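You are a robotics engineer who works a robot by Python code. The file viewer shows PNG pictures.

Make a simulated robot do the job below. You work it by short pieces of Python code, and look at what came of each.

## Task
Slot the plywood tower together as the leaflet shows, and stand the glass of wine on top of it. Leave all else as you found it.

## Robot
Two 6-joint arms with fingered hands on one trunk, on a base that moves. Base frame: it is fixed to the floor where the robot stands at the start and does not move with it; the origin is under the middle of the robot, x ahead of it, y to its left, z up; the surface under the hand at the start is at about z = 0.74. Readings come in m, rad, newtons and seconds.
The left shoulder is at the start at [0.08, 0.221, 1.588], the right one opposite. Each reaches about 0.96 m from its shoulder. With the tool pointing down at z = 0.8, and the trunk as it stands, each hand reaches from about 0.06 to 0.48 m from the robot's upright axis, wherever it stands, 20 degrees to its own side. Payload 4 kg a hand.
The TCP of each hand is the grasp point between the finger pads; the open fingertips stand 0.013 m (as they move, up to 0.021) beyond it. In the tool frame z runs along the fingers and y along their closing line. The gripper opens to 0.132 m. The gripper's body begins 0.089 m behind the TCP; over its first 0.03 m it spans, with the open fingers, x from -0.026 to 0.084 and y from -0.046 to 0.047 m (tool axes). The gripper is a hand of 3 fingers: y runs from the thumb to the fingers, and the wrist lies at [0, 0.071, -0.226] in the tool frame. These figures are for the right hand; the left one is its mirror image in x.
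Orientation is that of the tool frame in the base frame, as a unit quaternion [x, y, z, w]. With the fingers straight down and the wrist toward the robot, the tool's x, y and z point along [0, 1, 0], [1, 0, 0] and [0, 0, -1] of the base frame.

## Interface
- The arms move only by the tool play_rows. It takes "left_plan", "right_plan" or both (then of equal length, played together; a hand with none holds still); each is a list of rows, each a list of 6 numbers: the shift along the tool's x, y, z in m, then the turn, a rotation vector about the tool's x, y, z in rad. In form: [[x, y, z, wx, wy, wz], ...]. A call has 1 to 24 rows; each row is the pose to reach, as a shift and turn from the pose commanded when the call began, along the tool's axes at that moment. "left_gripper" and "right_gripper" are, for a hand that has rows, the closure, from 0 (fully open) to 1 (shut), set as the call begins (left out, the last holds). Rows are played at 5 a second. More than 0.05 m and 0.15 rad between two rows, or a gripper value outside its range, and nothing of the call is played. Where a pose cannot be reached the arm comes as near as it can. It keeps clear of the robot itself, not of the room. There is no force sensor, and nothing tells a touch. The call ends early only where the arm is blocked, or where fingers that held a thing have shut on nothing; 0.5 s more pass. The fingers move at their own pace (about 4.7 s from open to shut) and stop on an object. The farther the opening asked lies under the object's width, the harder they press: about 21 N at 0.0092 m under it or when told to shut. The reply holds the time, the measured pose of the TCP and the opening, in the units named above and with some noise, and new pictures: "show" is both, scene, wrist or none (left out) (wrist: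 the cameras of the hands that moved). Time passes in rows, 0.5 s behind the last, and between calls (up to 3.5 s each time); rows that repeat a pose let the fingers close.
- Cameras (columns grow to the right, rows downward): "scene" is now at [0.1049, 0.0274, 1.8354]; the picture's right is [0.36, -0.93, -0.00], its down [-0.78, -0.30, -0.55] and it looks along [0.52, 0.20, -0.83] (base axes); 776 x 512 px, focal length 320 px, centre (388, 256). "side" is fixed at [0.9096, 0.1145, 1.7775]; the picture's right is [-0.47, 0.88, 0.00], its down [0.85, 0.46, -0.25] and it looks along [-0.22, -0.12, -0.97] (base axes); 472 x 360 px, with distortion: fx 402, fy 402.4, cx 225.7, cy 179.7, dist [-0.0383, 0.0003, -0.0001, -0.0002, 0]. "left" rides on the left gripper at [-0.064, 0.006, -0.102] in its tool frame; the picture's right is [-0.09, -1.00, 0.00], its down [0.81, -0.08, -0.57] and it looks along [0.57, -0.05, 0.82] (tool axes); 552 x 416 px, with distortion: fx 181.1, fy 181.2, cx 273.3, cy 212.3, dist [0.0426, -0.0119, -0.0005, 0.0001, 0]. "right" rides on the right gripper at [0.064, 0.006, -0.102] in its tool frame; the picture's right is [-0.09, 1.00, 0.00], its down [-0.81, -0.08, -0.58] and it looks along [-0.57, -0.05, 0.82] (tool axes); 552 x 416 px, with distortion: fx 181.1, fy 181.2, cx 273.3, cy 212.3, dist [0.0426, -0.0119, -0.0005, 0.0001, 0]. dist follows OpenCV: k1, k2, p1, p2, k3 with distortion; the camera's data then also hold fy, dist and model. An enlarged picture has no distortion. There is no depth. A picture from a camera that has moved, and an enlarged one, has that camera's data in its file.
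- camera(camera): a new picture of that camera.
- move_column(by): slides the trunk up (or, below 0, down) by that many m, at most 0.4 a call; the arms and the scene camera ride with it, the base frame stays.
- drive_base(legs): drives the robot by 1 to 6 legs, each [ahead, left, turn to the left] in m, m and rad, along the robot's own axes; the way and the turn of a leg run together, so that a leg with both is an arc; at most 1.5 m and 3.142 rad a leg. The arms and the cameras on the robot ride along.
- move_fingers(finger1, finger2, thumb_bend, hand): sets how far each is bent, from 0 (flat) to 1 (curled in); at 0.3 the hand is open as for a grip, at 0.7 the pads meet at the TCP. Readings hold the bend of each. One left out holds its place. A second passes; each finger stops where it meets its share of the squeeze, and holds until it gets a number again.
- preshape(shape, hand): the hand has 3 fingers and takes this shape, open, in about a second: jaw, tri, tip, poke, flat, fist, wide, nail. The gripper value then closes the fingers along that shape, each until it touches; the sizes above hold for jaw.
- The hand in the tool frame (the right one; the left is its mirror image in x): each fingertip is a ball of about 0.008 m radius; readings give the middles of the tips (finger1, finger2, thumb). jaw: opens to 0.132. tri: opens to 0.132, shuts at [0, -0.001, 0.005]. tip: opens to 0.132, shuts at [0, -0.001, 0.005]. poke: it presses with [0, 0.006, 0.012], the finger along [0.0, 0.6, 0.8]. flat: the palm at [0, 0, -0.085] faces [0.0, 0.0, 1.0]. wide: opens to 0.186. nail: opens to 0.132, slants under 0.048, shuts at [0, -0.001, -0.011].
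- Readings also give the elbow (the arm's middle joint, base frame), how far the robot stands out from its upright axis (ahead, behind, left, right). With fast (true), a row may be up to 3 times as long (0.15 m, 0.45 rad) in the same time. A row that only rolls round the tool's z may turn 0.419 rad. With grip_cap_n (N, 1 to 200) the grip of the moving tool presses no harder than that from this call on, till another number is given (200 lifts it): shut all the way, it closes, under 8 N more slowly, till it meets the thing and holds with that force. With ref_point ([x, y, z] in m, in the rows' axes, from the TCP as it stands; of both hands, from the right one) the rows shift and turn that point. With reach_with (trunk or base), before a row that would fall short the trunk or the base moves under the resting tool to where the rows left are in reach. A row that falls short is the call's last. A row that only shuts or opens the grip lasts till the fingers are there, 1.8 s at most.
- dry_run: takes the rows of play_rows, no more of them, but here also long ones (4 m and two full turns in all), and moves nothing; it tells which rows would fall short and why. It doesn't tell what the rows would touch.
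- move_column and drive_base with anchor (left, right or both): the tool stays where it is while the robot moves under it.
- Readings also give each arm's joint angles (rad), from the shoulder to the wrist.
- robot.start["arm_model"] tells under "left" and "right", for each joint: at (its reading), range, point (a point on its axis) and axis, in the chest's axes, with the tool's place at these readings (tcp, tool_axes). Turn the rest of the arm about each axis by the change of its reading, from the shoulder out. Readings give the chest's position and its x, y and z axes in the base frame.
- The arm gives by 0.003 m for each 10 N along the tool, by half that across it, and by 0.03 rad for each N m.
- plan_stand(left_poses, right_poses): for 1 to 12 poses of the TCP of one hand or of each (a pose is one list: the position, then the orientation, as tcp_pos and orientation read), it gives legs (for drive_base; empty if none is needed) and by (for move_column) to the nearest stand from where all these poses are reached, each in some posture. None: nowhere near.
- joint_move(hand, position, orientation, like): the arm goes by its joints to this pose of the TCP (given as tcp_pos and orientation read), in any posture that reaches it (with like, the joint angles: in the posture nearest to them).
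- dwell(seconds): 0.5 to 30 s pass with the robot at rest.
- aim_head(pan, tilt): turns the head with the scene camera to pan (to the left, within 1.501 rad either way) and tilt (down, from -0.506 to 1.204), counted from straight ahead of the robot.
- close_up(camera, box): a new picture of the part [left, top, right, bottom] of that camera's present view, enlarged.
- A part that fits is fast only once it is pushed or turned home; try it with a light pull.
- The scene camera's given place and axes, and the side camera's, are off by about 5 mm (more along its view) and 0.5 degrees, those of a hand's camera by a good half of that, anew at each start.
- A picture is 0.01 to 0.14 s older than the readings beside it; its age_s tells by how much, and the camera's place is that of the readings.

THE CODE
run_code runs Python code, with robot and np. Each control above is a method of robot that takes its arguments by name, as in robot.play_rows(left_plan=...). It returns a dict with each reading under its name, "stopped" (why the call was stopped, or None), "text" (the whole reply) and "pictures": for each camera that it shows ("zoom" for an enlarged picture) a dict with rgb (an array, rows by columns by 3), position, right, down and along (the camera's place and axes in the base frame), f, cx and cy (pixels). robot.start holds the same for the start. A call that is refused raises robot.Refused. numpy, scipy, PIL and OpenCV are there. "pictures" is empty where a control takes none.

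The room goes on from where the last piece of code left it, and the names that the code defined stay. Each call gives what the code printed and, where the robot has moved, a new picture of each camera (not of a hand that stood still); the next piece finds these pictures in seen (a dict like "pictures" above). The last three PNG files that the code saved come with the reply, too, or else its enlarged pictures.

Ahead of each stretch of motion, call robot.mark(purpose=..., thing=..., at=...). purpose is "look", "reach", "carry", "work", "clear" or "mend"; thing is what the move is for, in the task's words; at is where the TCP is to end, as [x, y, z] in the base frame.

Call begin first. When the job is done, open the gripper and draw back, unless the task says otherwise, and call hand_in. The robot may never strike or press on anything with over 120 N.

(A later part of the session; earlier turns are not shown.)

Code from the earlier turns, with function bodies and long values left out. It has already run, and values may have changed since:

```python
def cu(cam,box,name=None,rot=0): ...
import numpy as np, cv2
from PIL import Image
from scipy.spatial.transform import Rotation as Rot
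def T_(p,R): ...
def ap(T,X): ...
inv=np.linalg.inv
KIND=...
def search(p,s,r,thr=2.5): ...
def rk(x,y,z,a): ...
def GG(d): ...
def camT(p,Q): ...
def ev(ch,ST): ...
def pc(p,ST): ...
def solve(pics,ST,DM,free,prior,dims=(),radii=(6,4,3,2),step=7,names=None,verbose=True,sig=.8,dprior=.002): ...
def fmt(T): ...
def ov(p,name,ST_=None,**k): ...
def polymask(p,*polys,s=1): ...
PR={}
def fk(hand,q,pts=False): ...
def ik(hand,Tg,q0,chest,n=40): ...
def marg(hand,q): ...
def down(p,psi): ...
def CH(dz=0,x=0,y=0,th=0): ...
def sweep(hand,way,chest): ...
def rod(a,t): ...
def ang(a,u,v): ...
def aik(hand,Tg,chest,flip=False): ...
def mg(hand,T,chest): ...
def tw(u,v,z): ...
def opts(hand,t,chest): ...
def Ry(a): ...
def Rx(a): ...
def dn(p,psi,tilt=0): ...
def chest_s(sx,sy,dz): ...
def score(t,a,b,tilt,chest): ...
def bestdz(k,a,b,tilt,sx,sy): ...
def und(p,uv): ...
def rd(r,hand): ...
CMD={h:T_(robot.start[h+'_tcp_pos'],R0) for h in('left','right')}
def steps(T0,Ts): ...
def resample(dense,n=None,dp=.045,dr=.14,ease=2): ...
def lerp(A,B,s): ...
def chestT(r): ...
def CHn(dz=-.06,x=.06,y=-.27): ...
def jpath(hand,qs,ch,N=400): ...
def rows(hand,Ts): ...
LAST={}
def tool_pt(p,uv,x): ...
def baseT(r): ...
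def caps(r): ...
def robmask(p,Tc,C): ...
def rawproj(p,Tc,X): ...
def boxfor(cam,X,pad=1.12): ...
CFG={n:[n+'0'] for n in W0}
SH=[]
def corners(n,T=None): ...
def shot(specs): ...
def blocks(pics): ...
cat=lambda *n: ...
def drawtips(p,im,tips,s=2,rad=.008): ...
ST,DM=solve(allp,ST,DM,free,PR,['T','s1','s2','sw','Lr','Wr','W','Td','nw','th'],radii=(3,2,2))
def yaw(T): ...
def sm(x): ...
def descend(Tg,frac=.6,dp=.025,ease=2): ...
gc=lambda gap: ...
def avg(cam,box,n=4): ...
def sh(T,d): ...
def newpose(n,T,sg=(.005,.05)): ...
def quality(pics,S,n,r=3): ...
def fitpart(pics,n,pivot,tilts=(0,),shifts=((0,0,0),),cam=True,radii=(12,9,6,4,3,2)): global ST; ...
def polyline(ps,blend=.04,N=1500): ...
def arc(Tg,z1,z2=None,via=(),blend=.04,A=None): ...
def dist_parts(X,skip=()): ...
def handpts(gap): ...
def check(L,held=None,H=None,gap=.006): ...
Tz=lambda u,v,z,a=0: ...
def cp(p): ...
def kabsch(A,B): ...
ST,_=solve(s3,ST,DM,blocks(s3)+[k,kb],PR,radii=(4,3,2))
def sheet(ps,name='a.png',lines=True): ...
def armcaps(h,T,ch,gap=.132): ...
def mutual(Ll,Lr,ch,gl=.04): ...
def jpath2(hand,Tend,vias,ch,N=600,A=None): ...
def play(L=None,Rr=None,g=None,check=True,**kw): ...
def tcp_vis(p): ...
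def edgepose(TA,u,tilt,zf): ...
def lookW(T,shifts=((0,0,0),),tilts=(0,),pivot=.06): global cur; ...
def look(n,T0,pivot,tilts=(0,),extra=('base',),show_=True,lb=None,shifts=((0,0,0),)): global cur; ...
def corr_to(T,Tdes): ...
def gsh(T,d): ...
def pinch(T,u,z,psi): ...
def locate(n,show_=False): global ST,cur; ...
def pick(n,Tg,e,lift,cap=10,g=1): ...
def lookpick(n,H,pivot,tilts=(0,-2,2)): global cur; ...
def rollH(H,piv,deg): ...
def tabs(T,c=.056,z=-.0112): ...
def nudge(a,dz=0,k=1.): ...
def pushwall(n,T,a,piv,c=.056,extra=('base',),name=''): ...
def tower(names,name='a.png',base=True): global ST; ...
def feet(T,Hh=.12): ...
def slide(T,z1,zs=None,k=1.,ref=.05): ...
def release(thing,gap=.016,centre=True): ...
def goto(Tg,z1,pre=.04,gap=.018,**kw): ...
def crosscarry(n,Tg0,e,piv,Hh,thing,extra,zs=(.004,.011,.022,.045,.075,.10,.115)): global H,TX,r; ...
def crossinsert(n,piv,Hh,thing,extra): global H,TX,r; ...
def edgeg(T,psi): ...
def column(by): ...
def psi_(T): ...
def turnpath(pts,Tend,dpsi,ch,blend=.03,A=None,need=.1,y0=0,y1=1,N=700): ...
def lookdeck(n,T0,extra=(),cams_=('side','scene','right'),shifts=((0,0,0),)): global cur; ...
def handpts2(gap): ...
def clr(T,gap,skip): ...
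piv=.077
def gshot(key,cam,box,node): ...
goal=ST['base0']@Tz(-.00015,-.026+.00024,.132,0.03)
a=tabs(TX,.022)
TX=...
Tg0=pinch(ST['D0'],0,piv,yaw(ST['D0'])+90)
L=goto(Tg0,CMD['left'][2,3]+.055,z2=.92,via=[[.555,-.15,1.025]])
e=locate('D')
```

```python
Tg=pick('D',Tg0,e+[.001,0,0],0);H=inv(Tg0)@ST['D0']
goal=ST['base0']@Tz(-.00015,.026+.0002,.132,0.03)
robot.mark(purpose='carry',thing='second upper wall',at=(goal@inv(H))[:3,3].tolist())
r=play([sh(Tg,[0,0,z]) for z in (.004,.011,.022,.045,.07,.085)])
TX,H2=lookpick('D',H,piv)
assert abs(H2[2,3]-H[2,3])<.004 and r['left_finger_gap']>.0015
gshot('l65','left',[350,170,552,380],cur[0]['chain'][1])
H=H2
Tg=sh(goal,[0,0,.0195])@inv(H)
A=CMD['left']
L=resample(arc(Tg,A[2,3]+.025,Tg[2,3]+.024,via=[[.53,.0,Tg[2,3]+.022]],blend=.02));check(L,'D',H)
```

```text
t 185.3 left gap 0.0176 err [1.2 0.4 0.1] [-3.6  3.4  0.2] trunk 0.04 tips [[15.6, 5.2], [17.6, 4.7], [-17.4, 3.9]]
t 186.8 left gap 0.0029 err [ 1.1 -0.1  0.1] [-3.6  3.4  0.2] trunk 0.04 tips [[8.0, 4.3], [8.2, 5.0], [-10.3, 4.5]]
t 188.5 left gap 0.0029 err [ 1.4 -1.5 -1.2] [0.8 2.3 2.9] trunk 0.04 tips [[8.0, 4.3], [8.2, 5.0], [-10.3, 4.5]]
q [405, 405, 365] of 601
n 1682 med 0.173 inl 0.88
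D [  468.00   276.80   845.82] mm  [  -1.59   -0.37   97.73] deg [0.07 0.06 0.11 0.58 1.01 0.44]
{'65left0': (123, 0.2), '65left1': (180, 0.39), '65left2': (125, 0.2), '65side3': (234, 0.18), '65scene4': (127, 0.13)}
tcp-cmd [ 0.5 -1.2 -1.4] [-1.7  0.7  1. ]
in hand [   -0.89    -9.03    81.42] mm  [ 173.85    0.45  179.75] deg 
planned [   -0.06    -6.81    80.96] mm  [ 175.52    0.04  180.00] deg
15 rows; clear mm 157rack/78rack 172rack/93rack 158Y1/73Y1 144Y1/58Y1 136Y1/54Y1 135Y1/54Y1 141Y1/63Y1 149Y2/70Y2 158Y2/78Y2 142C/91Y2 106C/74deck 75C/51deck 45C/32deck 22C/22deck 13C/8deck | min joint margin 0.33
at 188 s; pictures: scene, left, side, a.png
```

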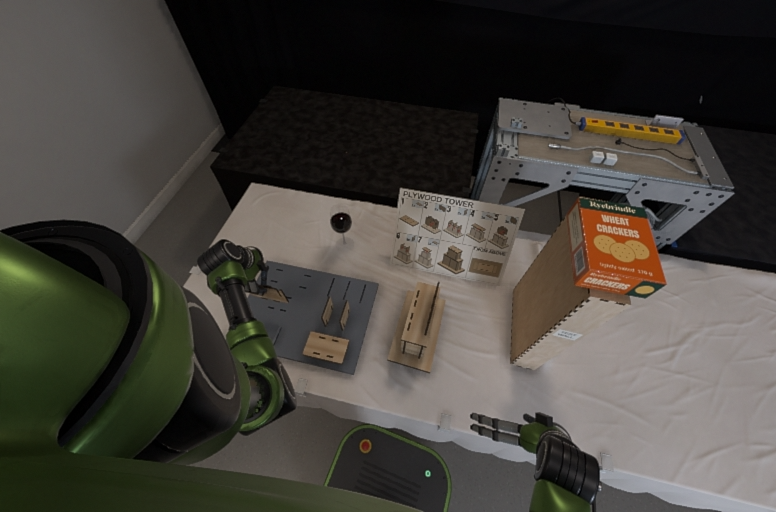

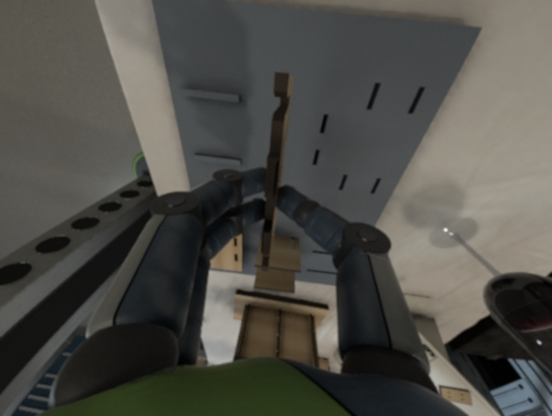

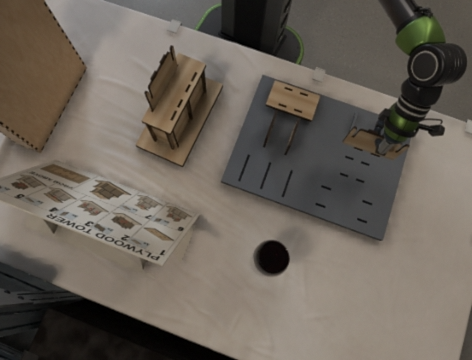

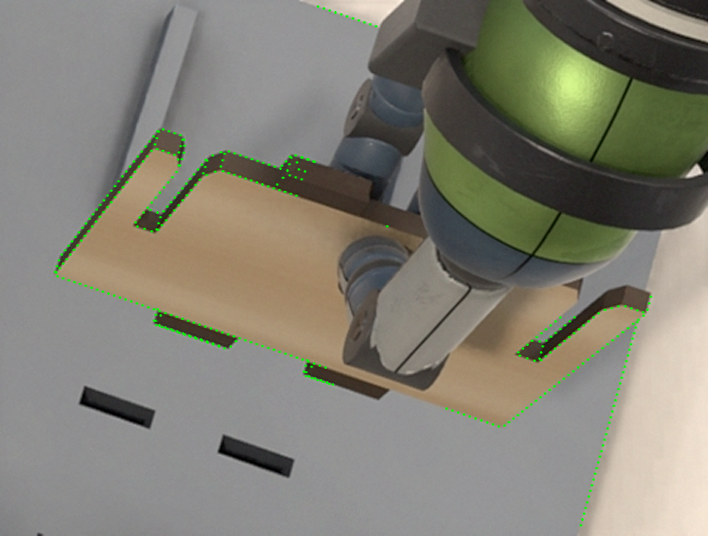

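```python
print(clr(goal@inv(H),.003,('D',)),clr(goal@inv(H),.015,('D',)))
r=play(L)
TX,H=look('D',rd(r,'left')@H,piv,(0,-1.5,1.5),extra=('deck',));a=tabs(TX,.022)
```

```text
(np.float64(4.6), 'C', [0.0, -38.0, -28.0]) (np.float64(3.1), 'C', [0.0, -39.0, -26.0])
t 192.6 left gap 0.0042 err [ 1.2  0.3 -1.3] [-0.9  2.3  0.5] trunk 0.04 tips [[8.0, 4.3], [8.2, 5.0], [-9.7, 3.2]]
q [356, 299, 292] of 517
n 3258 med 0.179 inl 0.88
D [  573.30  -176.28   911.88] mm  [  -0.15    0.58    4.08] deg [0.1  0.04 0.09 0.58 1.29 0.47]
{'66left0': (127, 0.16), '66left1': (194, 0.38), '66side2': (95, 0.13), '66scene3': (120, 0.21), '66right4': (138, 0.17)}
tcp-cmd [ 1.5  1.4 -0.5] [ 0.6 -0.3 -0.9]
in hand [   -0.17    -9.70    80.93] mm  [ 173.67   -0.18  179.45] deg
to goal [    0.84     0.66    19.38] mm  [  -0.14    0.58    0.31] deg
tab tips [[0.73, 0.51, 8.4], [0.73, 0.75, 7.96]]
at 193 s; pictures: scene, left, side, a.png
```

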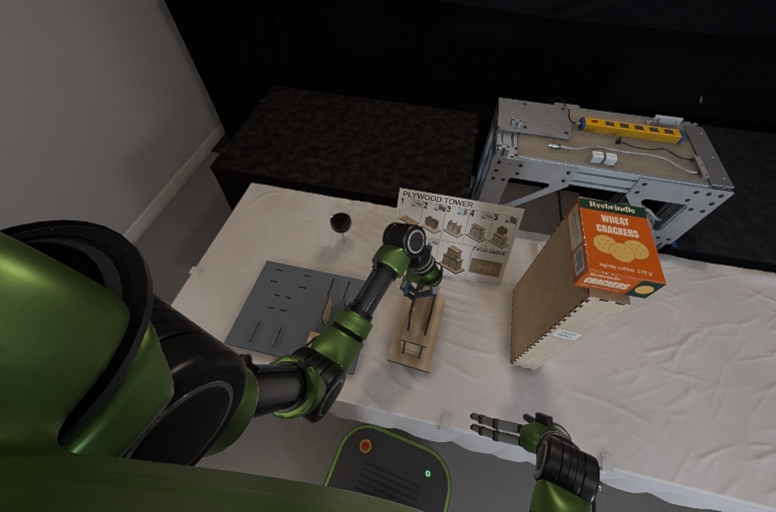

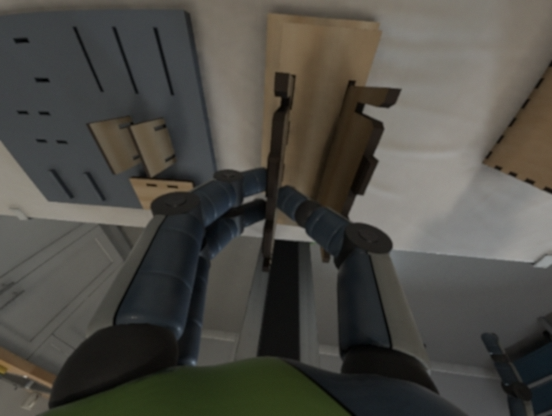

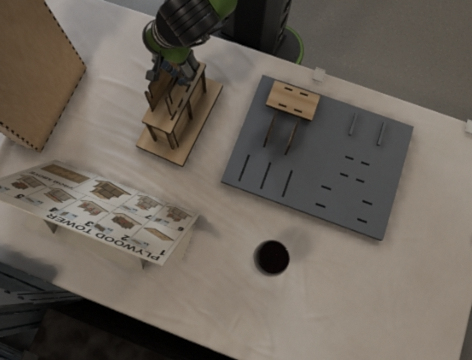

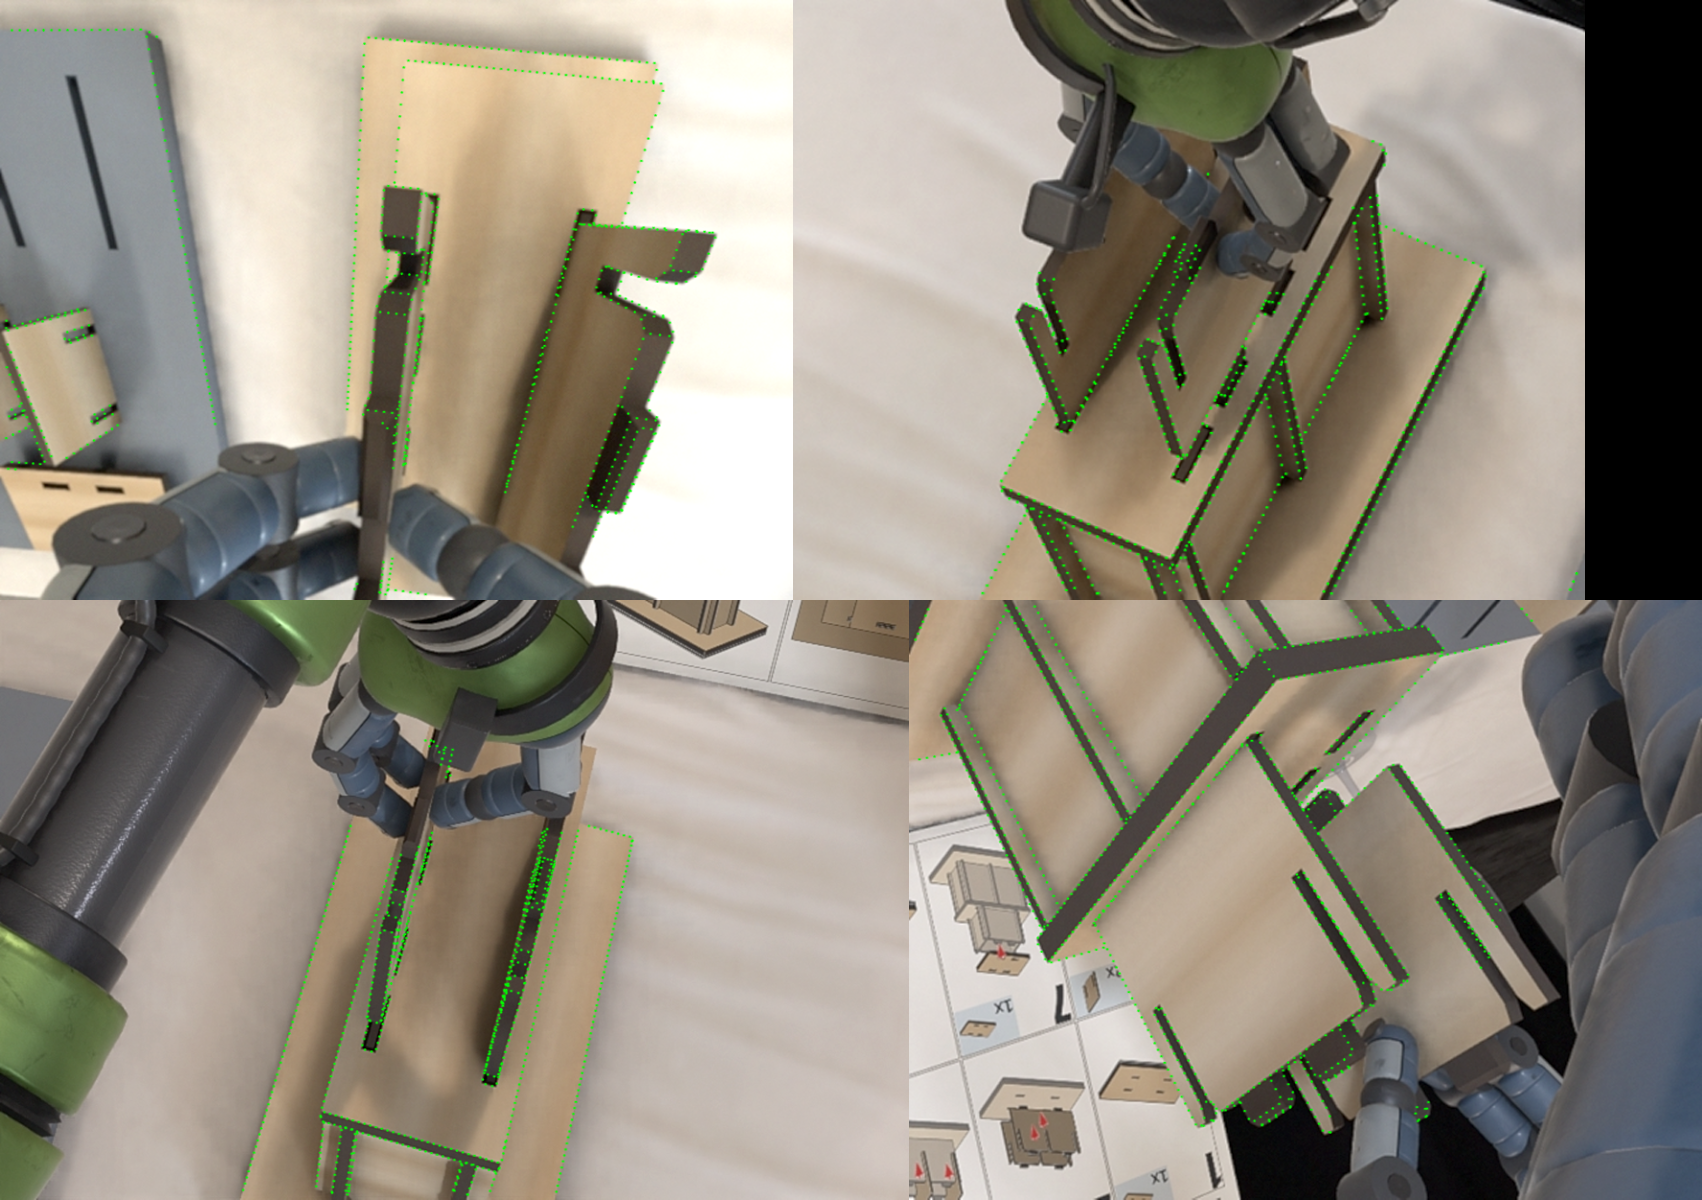

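```python
nudge(a,-.0058,k=.8)
TX,H=look('D',goal@Tz(0,0,.0135),piv,(0,),extra=('deck',),show_=False);a=tabs(TX,.022)
if np.abs(a[:,:2]).max()<1.05:
    TX,H=pushwall('D',TX,a,piv,c=.022,extra=('deck',),name='second upper wall')
sheet(cur)
```

```text
t 193.5 left gap 0.0042 err [2.4 1.8 0.3] [-0.9  2.3  0.5] trunk 0.04 tips [[8.0, 4.3], [8.2, 5.0], [-9.7, 3.2]]
q [273] of 543
n 3247 med 0.183 inl 0.86
D [  572.23  -176.75   906.09] mm  [  -0.15    0.56    4.09] deg [0.1  0.05 0.09 0.67 1.29 0.48]
{'67left0': (134, 0.29), '67left1': (198, 0.43), '67side2': (93, 0.18), '67scene3': (128, 0.29), '67right4': (143, 0.17)}
tcp-cmd [ 0.9  1.5 -0.5] [ 0.8  0.  -0.7]
in hand [   -0.19    -9.73    80.92] mm  [ 173.66   -0.15  179.44] deg
to goal [   -0.26     0.26    13.58] mm  [  -0.14    0.56    0.33] deg
tab tips [[-0.37, 0.1, 2.6], [-0.37, 0.35, 2.17]]
t 195.2 left gap 0.0044 err [ 2.6 -0.5  3.2] [-0.8  0.3  0.4] trunk 0.04 tips [[8.0, 4.3], [8.2, 5.0], [-9.7, 3.2]]
q [172, 160, 151] of 488
n 2633 med 0.2 inl 0.83
D [  572.85  -177.42   901.12] mm  [  -0.64    1.61    3.96] deg [0.13 0.06 0.17 0.75 2.13 0.75]
{'68left0': (81, 0.27), '68left1': (77, 0.31), '68side2': (73, 0.26), '68scene3': (63, 0.65), '68right4': (107, 0.17)}
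tcp-cmd [ 0.9 -2.4  3.4] [ 7.  -1.5 -1.9]
in hand [   -0.52    -5.56    72.18] mm  [ 172.82   -1.30  179.64] deg
to goal [    0.32    -0.45     8.62] mm  [  -0.63    1.61    0.20] deg
tab tips [[0.01, -0.65, -1.96], [-0.01, -0.5, -3.2]]
at 195 s; pictures: scene, left, side, a.png
```

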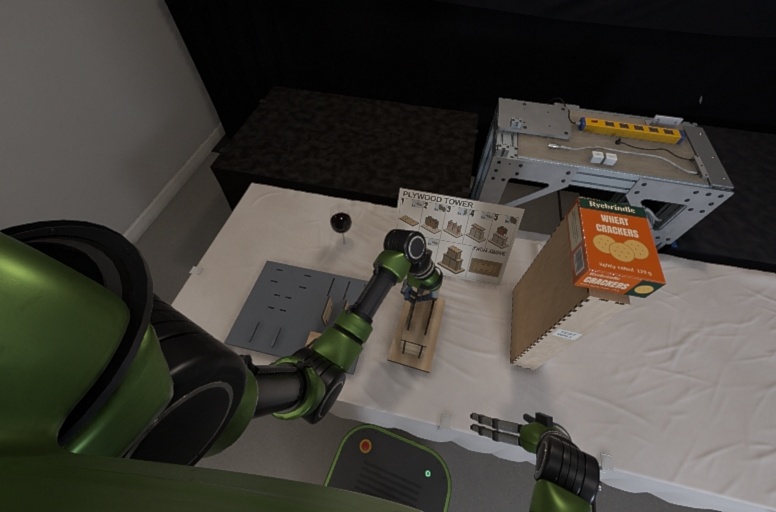

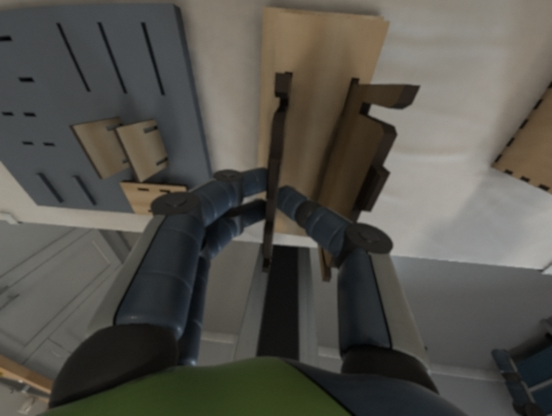

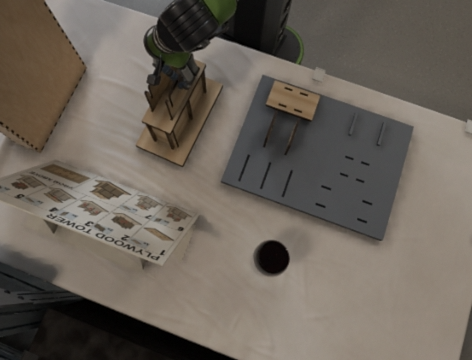

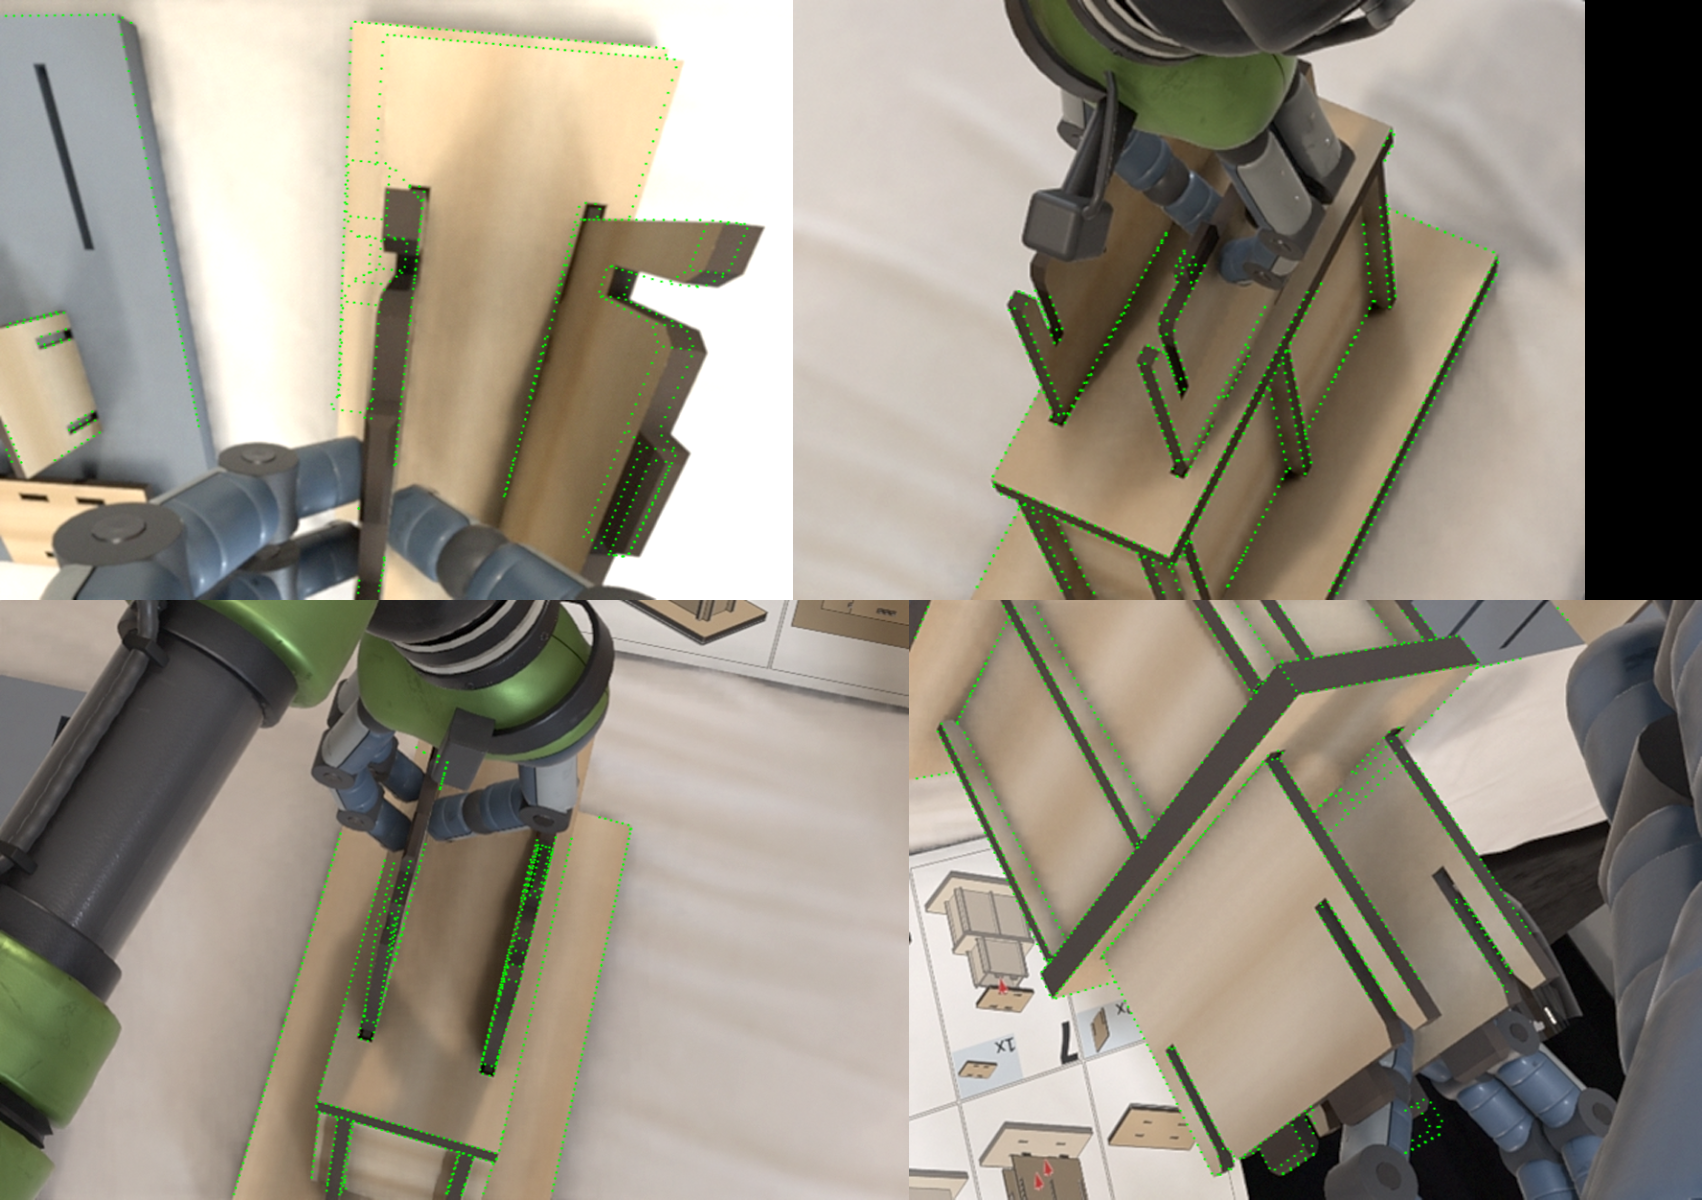

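```python
Hprev=inv(tcp_vis(SH[67][0]))@ST['D_67']
CFG['C']=['C_64']
kC=newpose('C',ST['C_64']@T_([0,0,0],Rx(np.radians(1.5))),[.001,.001,.002,.05,.01,.01])
kD=newpose('D',rd(LAST['r'],'left')@Hprev)
kk=newpose('deck',ev(CFG['deck'],ST),[.001,.001,.001,.01,.01,.01])
X=cat('D','deck','C')
cur=shot([('left',[130,0,430,226]),('left',[170,160,380,318]),('side',X),('scene',X),('right',X),('right',cat('C','D')),('side',cat('base','D'))])
ST,_=solve(cur,ST,DM,blocks(cur)+[kk],PR,radii=(6,4,3,2),names=[m for m in KIND if m not in 'CD'],verbose=False)
for n in 'CD': fitpart(cur,n,0,(0,-1,1),cam=False)
ST,_=solve(cur,ST,DM,blocks(cur)+[kk,kC,kD],PR,radii=(4,3,2,2))
for k in (kk,kC,kD): print(k,fmt(inv(ST['base0'])@ST[k]))
print(fmt(inv(tcp_vis(cur[0]))@ST[kD]))
sheet([cur[0],cur[2],cur[3],cur[5]])
p=cu('left',[290,170,420,268],'b.png');p=cu('scene',[395,270,455,310],'c.png')
```

```text
q [616, 616, 572] of 865
n 4020 med 0.179 inl 0.86
C [  576.20  -229.03   892.34] mm  [   0.01   -0.02    3.39] deg [0.07 0.05 0.06 0.62 0.8  0.43]
{'69left0': (224, 0.28), '69left1': (153, 0.23), '69side2': (60, 0.19), '69scene3': (145, 0.2), '69right4': (248, 0.13), '69right5': (287, 0.11), '69side6': (49, 0.21)}
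q [422, 422, 422] of 634
n 4437 med 0.175 inl 0.89
D [  574.35  -175.58   892.69] mm  [   2.09   -0.91    3.81] deg [0.1  0.06 0.13 0.66 1.3  0.47]
{'69left0': (117, 0.23), '69left1': (204, 0.28), '69side2': (74, 0.35), '69scene3': (93, 0.31), '69right4': (121, 0.17), '69right5': (140, 0.2), '69side6': (63, 0.27)}
n 3164 med 0.166 inl 0.89
deck_69 [   -0.20    -0.01   131.87] mm  [   0.08   -0.08 -179.94] deg
C_69 [    0.14   -25.93   131.87] mm  [   0.00   -0.02   -0.35] deg
D_69 [    1.78    27.52   132.23] mm  [   2.09   -0.90    0.07] deg
[   -2.25    -6.20    80.18] mm  [ 175.91    1.21  179.56] deg
at 195 s; pictures: a.png, b.png, c.png
```

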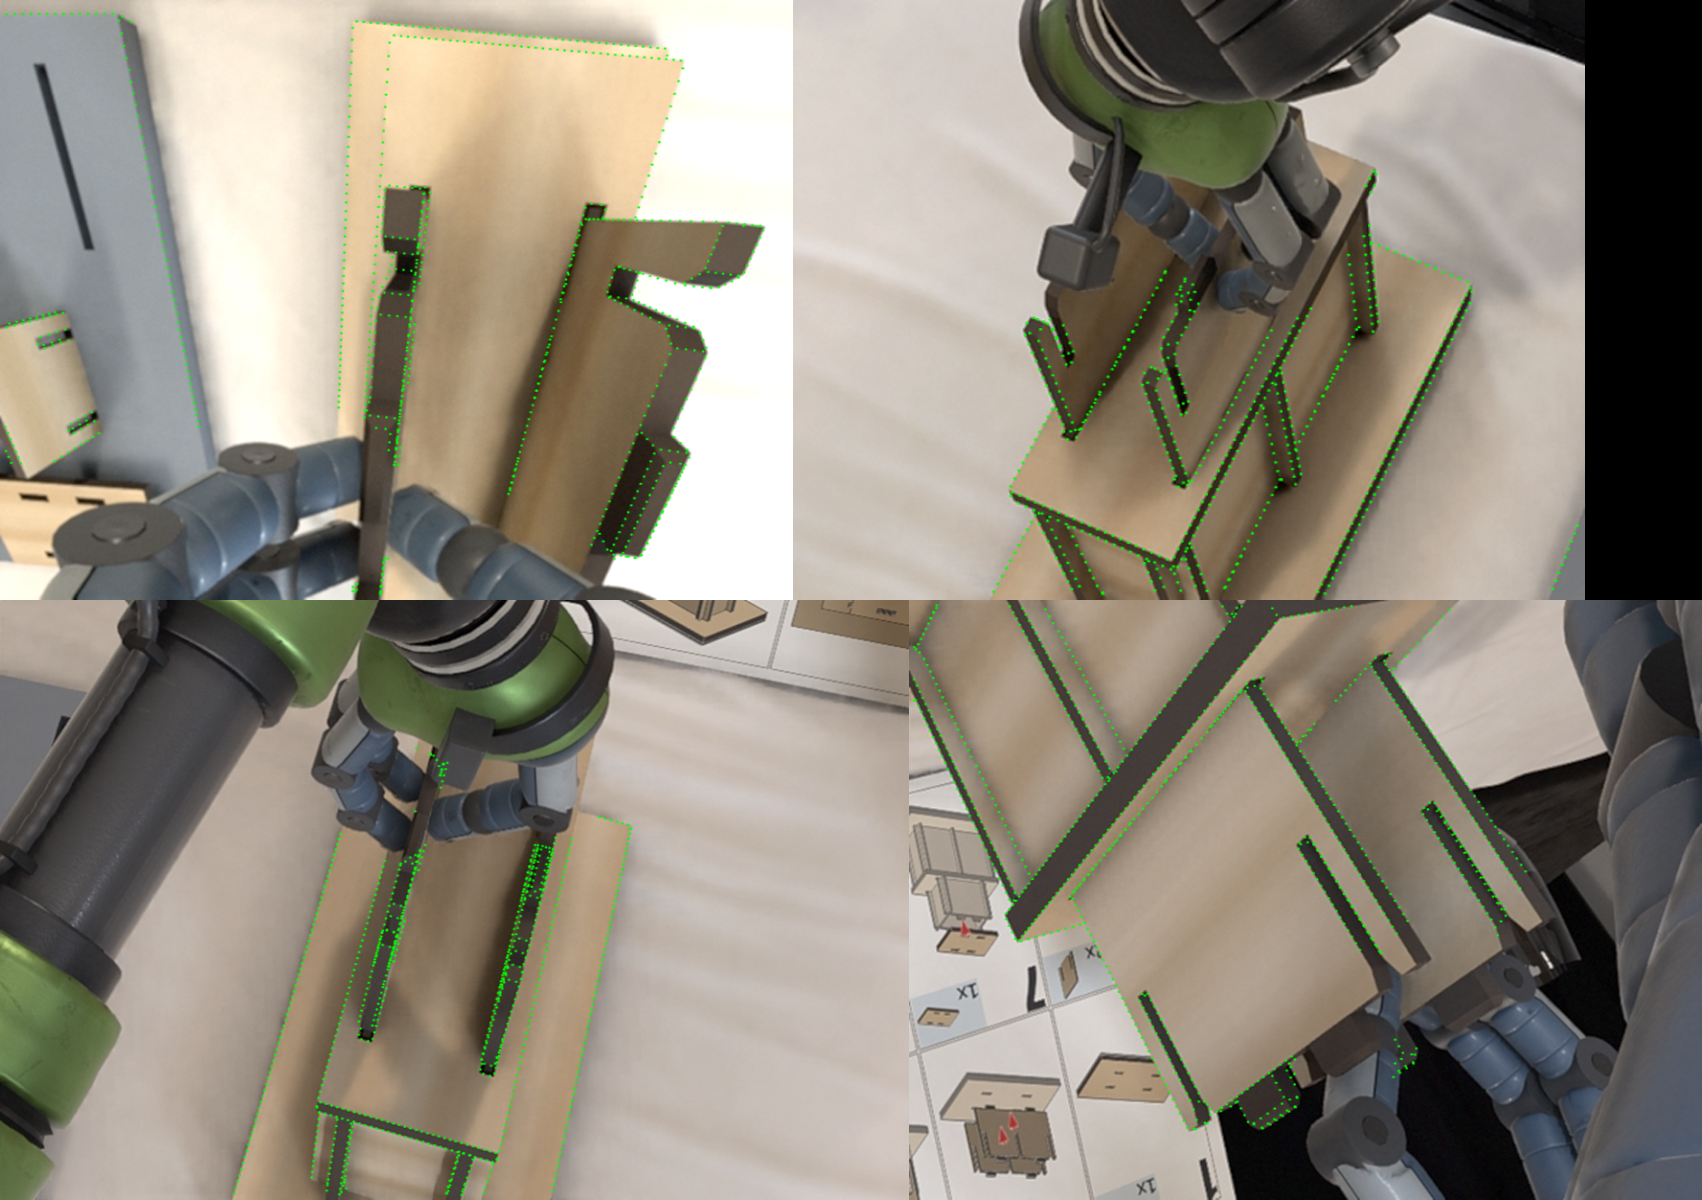

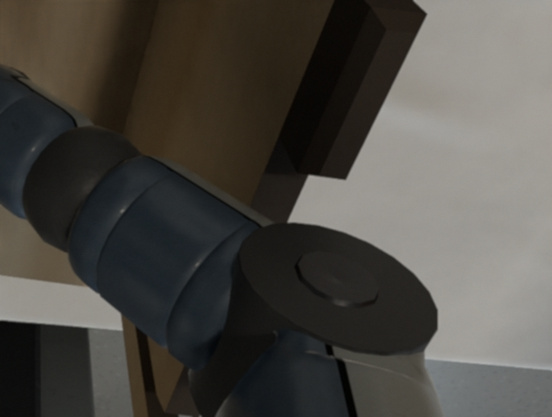

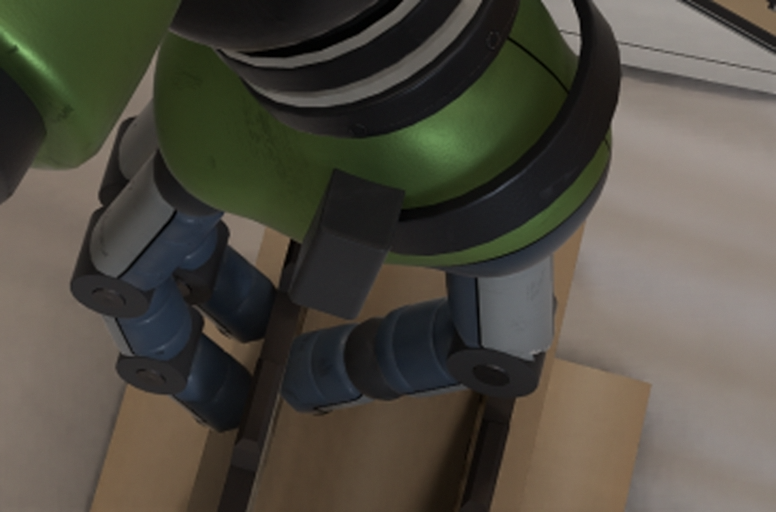

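```python
Tt=tcp_vis(cur[0]);print('tcp-cmd',((Tt[:3,3]-CMD['left'][:3,3])*1000).round(1),(Rot.from_matrix(Tt[:3,:3]@CMD['left'][:3,:3].T).as_rotvec()*1000).round(1))
for k in blocks(cur): print(k,fmt(ST[k]))
for init in (goal,ST[kD]):
    S=dict(ST);S[kD]=init.copy()
    S,_=solve(cur[2:],S,DM,[kD],PR,radii=(6,4,3,2),names=['D'])
    print(fmt(inv(goal)@S[kD]),quality(cur[2:],S,'D'))
ims=[]
p=cu('side',[160,80,205,115]);ims.append(p['rgb'])
p=cu('scene',[400,305,440,345]);ims.append(p['rgb'])
p=cu('left',[250,60,330,130]);ims.append(p['rgb'])
p=cu('right',boxfor('right',ap(goal,[[-.075,0,0],[-.03,0,.02],[-.075,-.06,-.01]])));ims.append(p['rgb'])
W=Image.new('RGB',(1600,1200))
for i,m in enumerate(ims):
    im=Image.fromarray(np.clip(m*1.9,0,255).astype('uint8'));im=im.resize((800,int(800*im.height/im.width)),Image.LANCZOS);W.paste(im,(i%2*800,i//2*600))
W.save('a.png')
```

```text
tcp-cmd [ 0.7 -0.4  3.1] [ 0.7 -2.2 -1.1]
n69left [   -2.30     0.14    -0.20] mm  [   0.05    0.04    0.06] deg
n69right [   -0.73     0.15     0.17] mm  [  -0.13   -0.04   -0.03] deg
n69scene [   -0.18    -0.04    -0.45] mm  [  -0.01    0.03   -0.01] deg
n 370 med 0.173 inl 0.82
[    0.98     0.32    -0.08] mm  [   1.42   -0.34    0.18] deg (np.float64(273.07601486732665), 387)
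n 357 med 0.177 inl 0.83
[    1.28     0.68    -0.07] mm  [   1.64   -0.51    0.18] deg (np.float64(265.86082511601893), 376)
at 195 s; pictures: a.png
```

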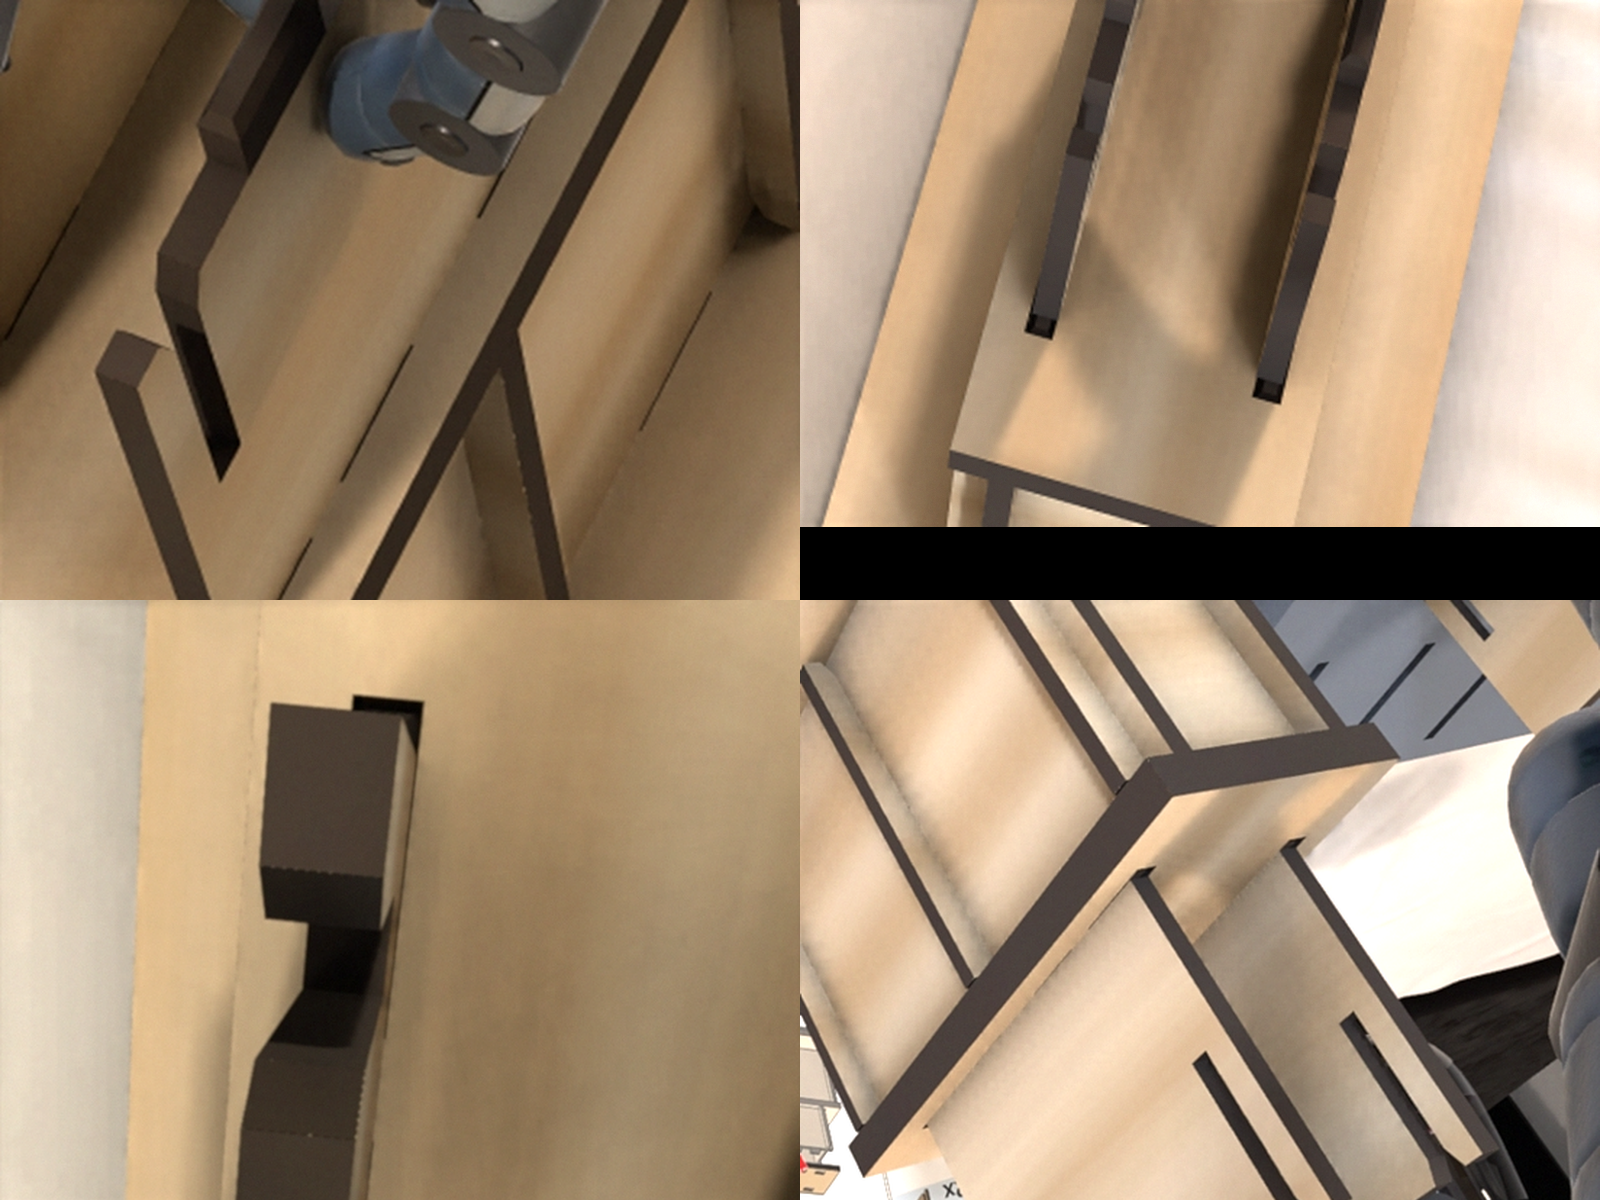

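```python
A=CMD['left']
robot.mark(purpose='clear',thing='second upper wall',at=sh(A,[0,0,.043])[:3,3].tolist())
r=play([gsh(A,[0,.0012,.002]),gsh(A,[0,.002,.003]),gsh(A,[0,.002,.006]),gsh(A,[0,.002,.012])],g=gc(.017))
kD=newpose('D',goal)
TX,H=look('D',goal,0,(0,-1,1),extra=('deck',),show_=False)
print(clr(tcp_vis(cur[0]),.017,()))
ch1=sh(chestT(r),[0,0,.04])
for n in('Y2','Y1'):
    Tg0=pinch(ST[n+'0'],-.0007,.073,yaw(ST[n+'0'])-90);Hn=inv(Tg0)@ST[n+'0']
    print(n,aik('left',Tg0,ch1).round(2),aik('left',sh(Tg0,[0,0,.115]),ch1).round(2))
    for u in(.053,-.053):
        g=ST['base0']@Tz(u,0,.132,-90)@inv(Hn);print('  ',u,aik('left',g,ch1).round(2),aik('left',sh(g,[0,0,.125]),ch1).round(2),aik('left',sh(g,[0,0,.125]),chestT(r)).round(2))
```

```text
t 196.3 left gap 0.018 err [ 0.6 -2.1  0.2] [-0.9  2.3  0.5] trunk 0.04 tips [[16.4, 5.4], [16.0, 4.3], [-18.3, 4.3]]
q [283, 283, 237] of 666
n 3540 med 0.203 inl 0.81
D [  574.77  -174.96   892.84] mm  [   1.41   -1.29    3.53] deg [0.12 0.06 0.18 0.72 1.61 0.55]
{'70left0': (189, 1.02), '70left1': (264, 0.37), '70side2': (105, 0.72), '70scene3': (158, 0.47), '70right4': (117, 0.17)}
tcp-cmd [ 0.6 -0.6 -0.3] [ 1.3 -0.5 -0.5]
in hand [   -3.10    -8.42    88.54] mm  [ 175.19    1.73  179.82] deg
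to goal [    2.39     1.88     0.34] mm  [   1.41   -1.29   -0.24] deg
(np.float64(3.8), 'D', [0.0, -17.0, 5.0])
Y2 [ 0.09  0.11  0.    1.07 -0.65 -1.28 -1.3 ] [ 0.09  0.01  0.    1.55 -0.62 -1.59 -1.53]
   0.053 [-0.34  0.22  0.    1.37 -0.27 -1.03 -2.66] [-0.34  0.25  0.    1.69 -0.24 -1.37 -2.76] [-0.34  0.28  0.    1.77 -0.23 -1.48 -2.78]
   -0.053 [-0.45 -0.04  0.    1.68 -0.33 -1.11 -2.55] [-0.45  0.01  0.    2.   -0.29 -1.46 -2.67] [-0.45  0.05  0.    2.08 -0.29 -1.57 -2.7 ]
Y1 [ 0.24  0.12  0.    1.06 -0.67 -1.19 -1.42] [ 0.24  0.01  0.    1.54 -0.62 -1.49 -1.65]
   0.053 [-0.34  0.22  0.    1.37 -0.27 -1.02 -2.66] [-0.34  0.25  0.    1.7  -0.24 -1.37 -2.75] [-0.34  0.28  0.    1.77 -0.23 -1.47 -2.78]
   -0.053 [-0.45 -0.04  0.    1.69 -0.33 -1.11 -2.55] [-0.45  0.    0.    2.   -0.3  -1.46 -2.67] [-0.45  0.05  0.    2.08 -0.29 -1.57 -2.7 ]
at 197 s; pictures: scene, left, side, 850_zoom.png, 852_zoom.png, 854_zoom.png
```

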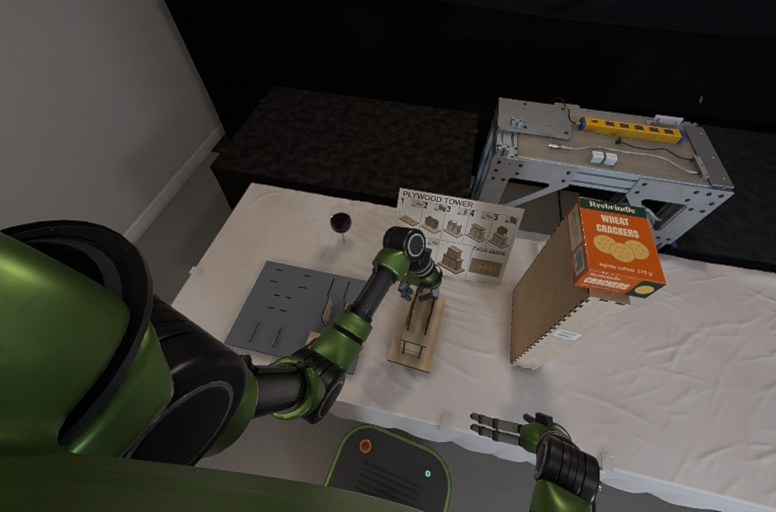

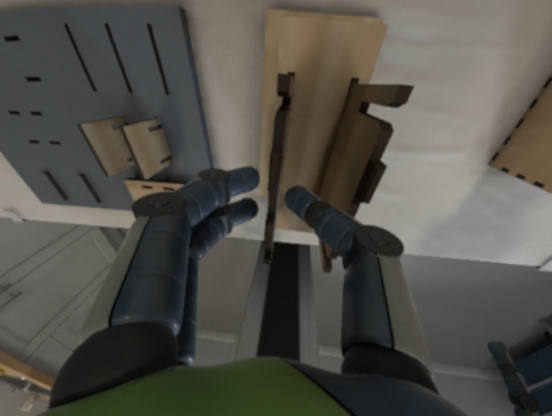

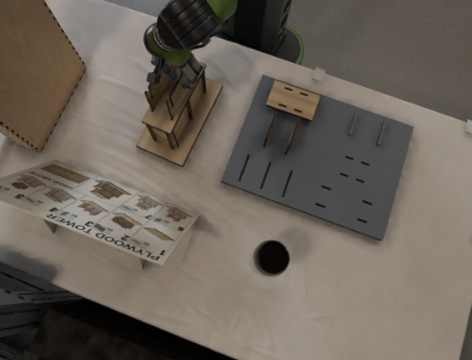

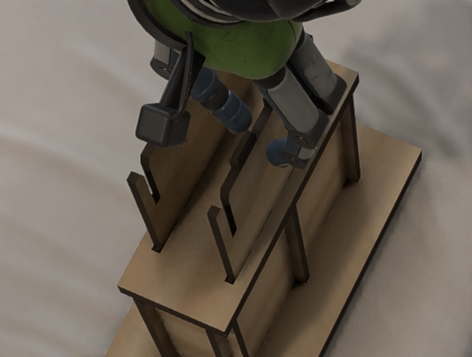

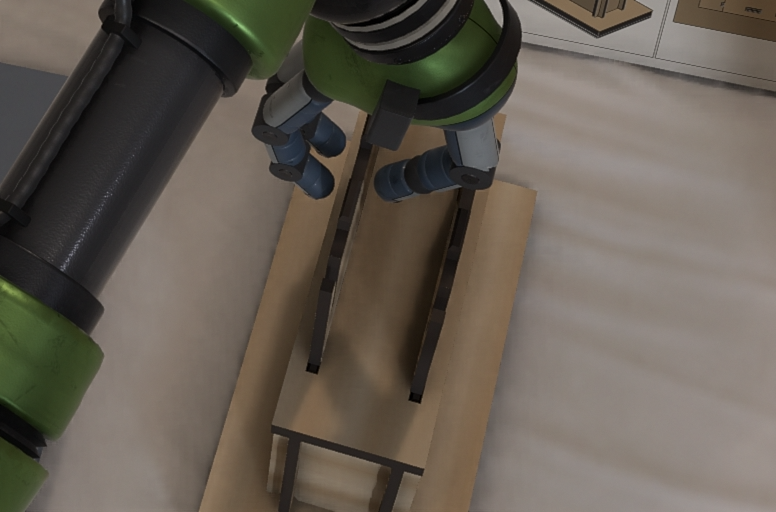

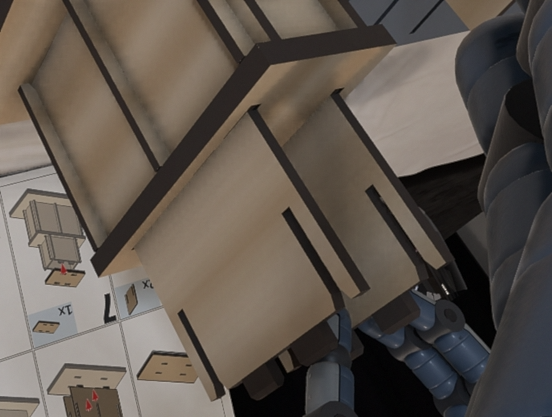

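```python
r=column(.04);ch=chestT(r)
Tg0=pinch(ST['Y20'],-.0007,.073,yaw(ST['Y20'])-90)
A=CMD['left'];Te=sh(Tg0,[0,0,.04]);a0=A[:3,3];b0=Te[:3,3]
D_=turnpath([a0+[0,0,.012],[.555,-.10,a0[2]+.005],[b0[0],b0[1],.93]],Te,-176.3,ch,blend=.025)
L=resample(D_,dp=.04,dr=.24);check(L,gap=.018)
print(np.round(steps(A,L)[1],2))
print(np.array([aik('left',T,ch) for T in L]).round(2))
```

```text
left None [ 1.1 -1.6  0.7]
right None [ 1.1 -0.3 -1.3]
tilt 0.47
17 rows; clear mm 19D 20D 22D 27D 36D 47D 64D 84D 93D 100D 107D 105Y2 93Y2 82Y2 53Y2 27Y2 16Y2 | min joint margin 0.12
[0.08 0.16 0.24 0.24 0.24 0.23 0.24 0.24 0.24 0.23 0.24 0.24 0.24 0.24 0.18 0.   0.  ]
[[-0.17  0.14  0.    1.64  0.59 -1.64  1.81]
 [-0.14  0.11  0.    1.69  0.61 -1.69  1.65]
 [-0.1   0.06  0.    1.74  0.61 -1.75  1.38]
 [-0.07  0.02  0.    1.79  0.56 -1.81  1.12]
 [-0.05 -0.02  0.    1.82  0.47 -1.85  0.85]
 [-0.04 -0.05  0.    1.84  0.36 -1.88  0.6 ]
 [-0.03 -0.07  0.    1.84  0.22 -1.89  0.34]
 [-0.03 -0.09  0.    1.83  0.06 -1.88  0.1 ]
 [-0.03 -0.1   0.    1.81 -0.09 -1.86 -0.13]
 [-0.02 -0.09  0.    1.77 -0.24 -1.84 -0.36]
 [-0.02 -0.08  0.    1.72 -0.37 -1.81 -0.59]
 [-0.   -0.06  0.    1.67 -0.48 -1.77 -0.83]
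 [ 0.02 -0.03  0.    1.61 -0.56 -1.71 -1.07]
 [ 0.06 -0.    0.    1.55 -0.61 -1.63 -1.31]
 [ 0.09  0.03  0.    1.42 -0.62 -1.5  -1.47]
 [ 0.09  0.05  0.    1.32 -0.63 -1.43 -1.42]
 [ 0.09  0.06  0.    1.26 -0.63 -1.4  -1.39]]
at 198 s; pictures: scene, right, left, side
```

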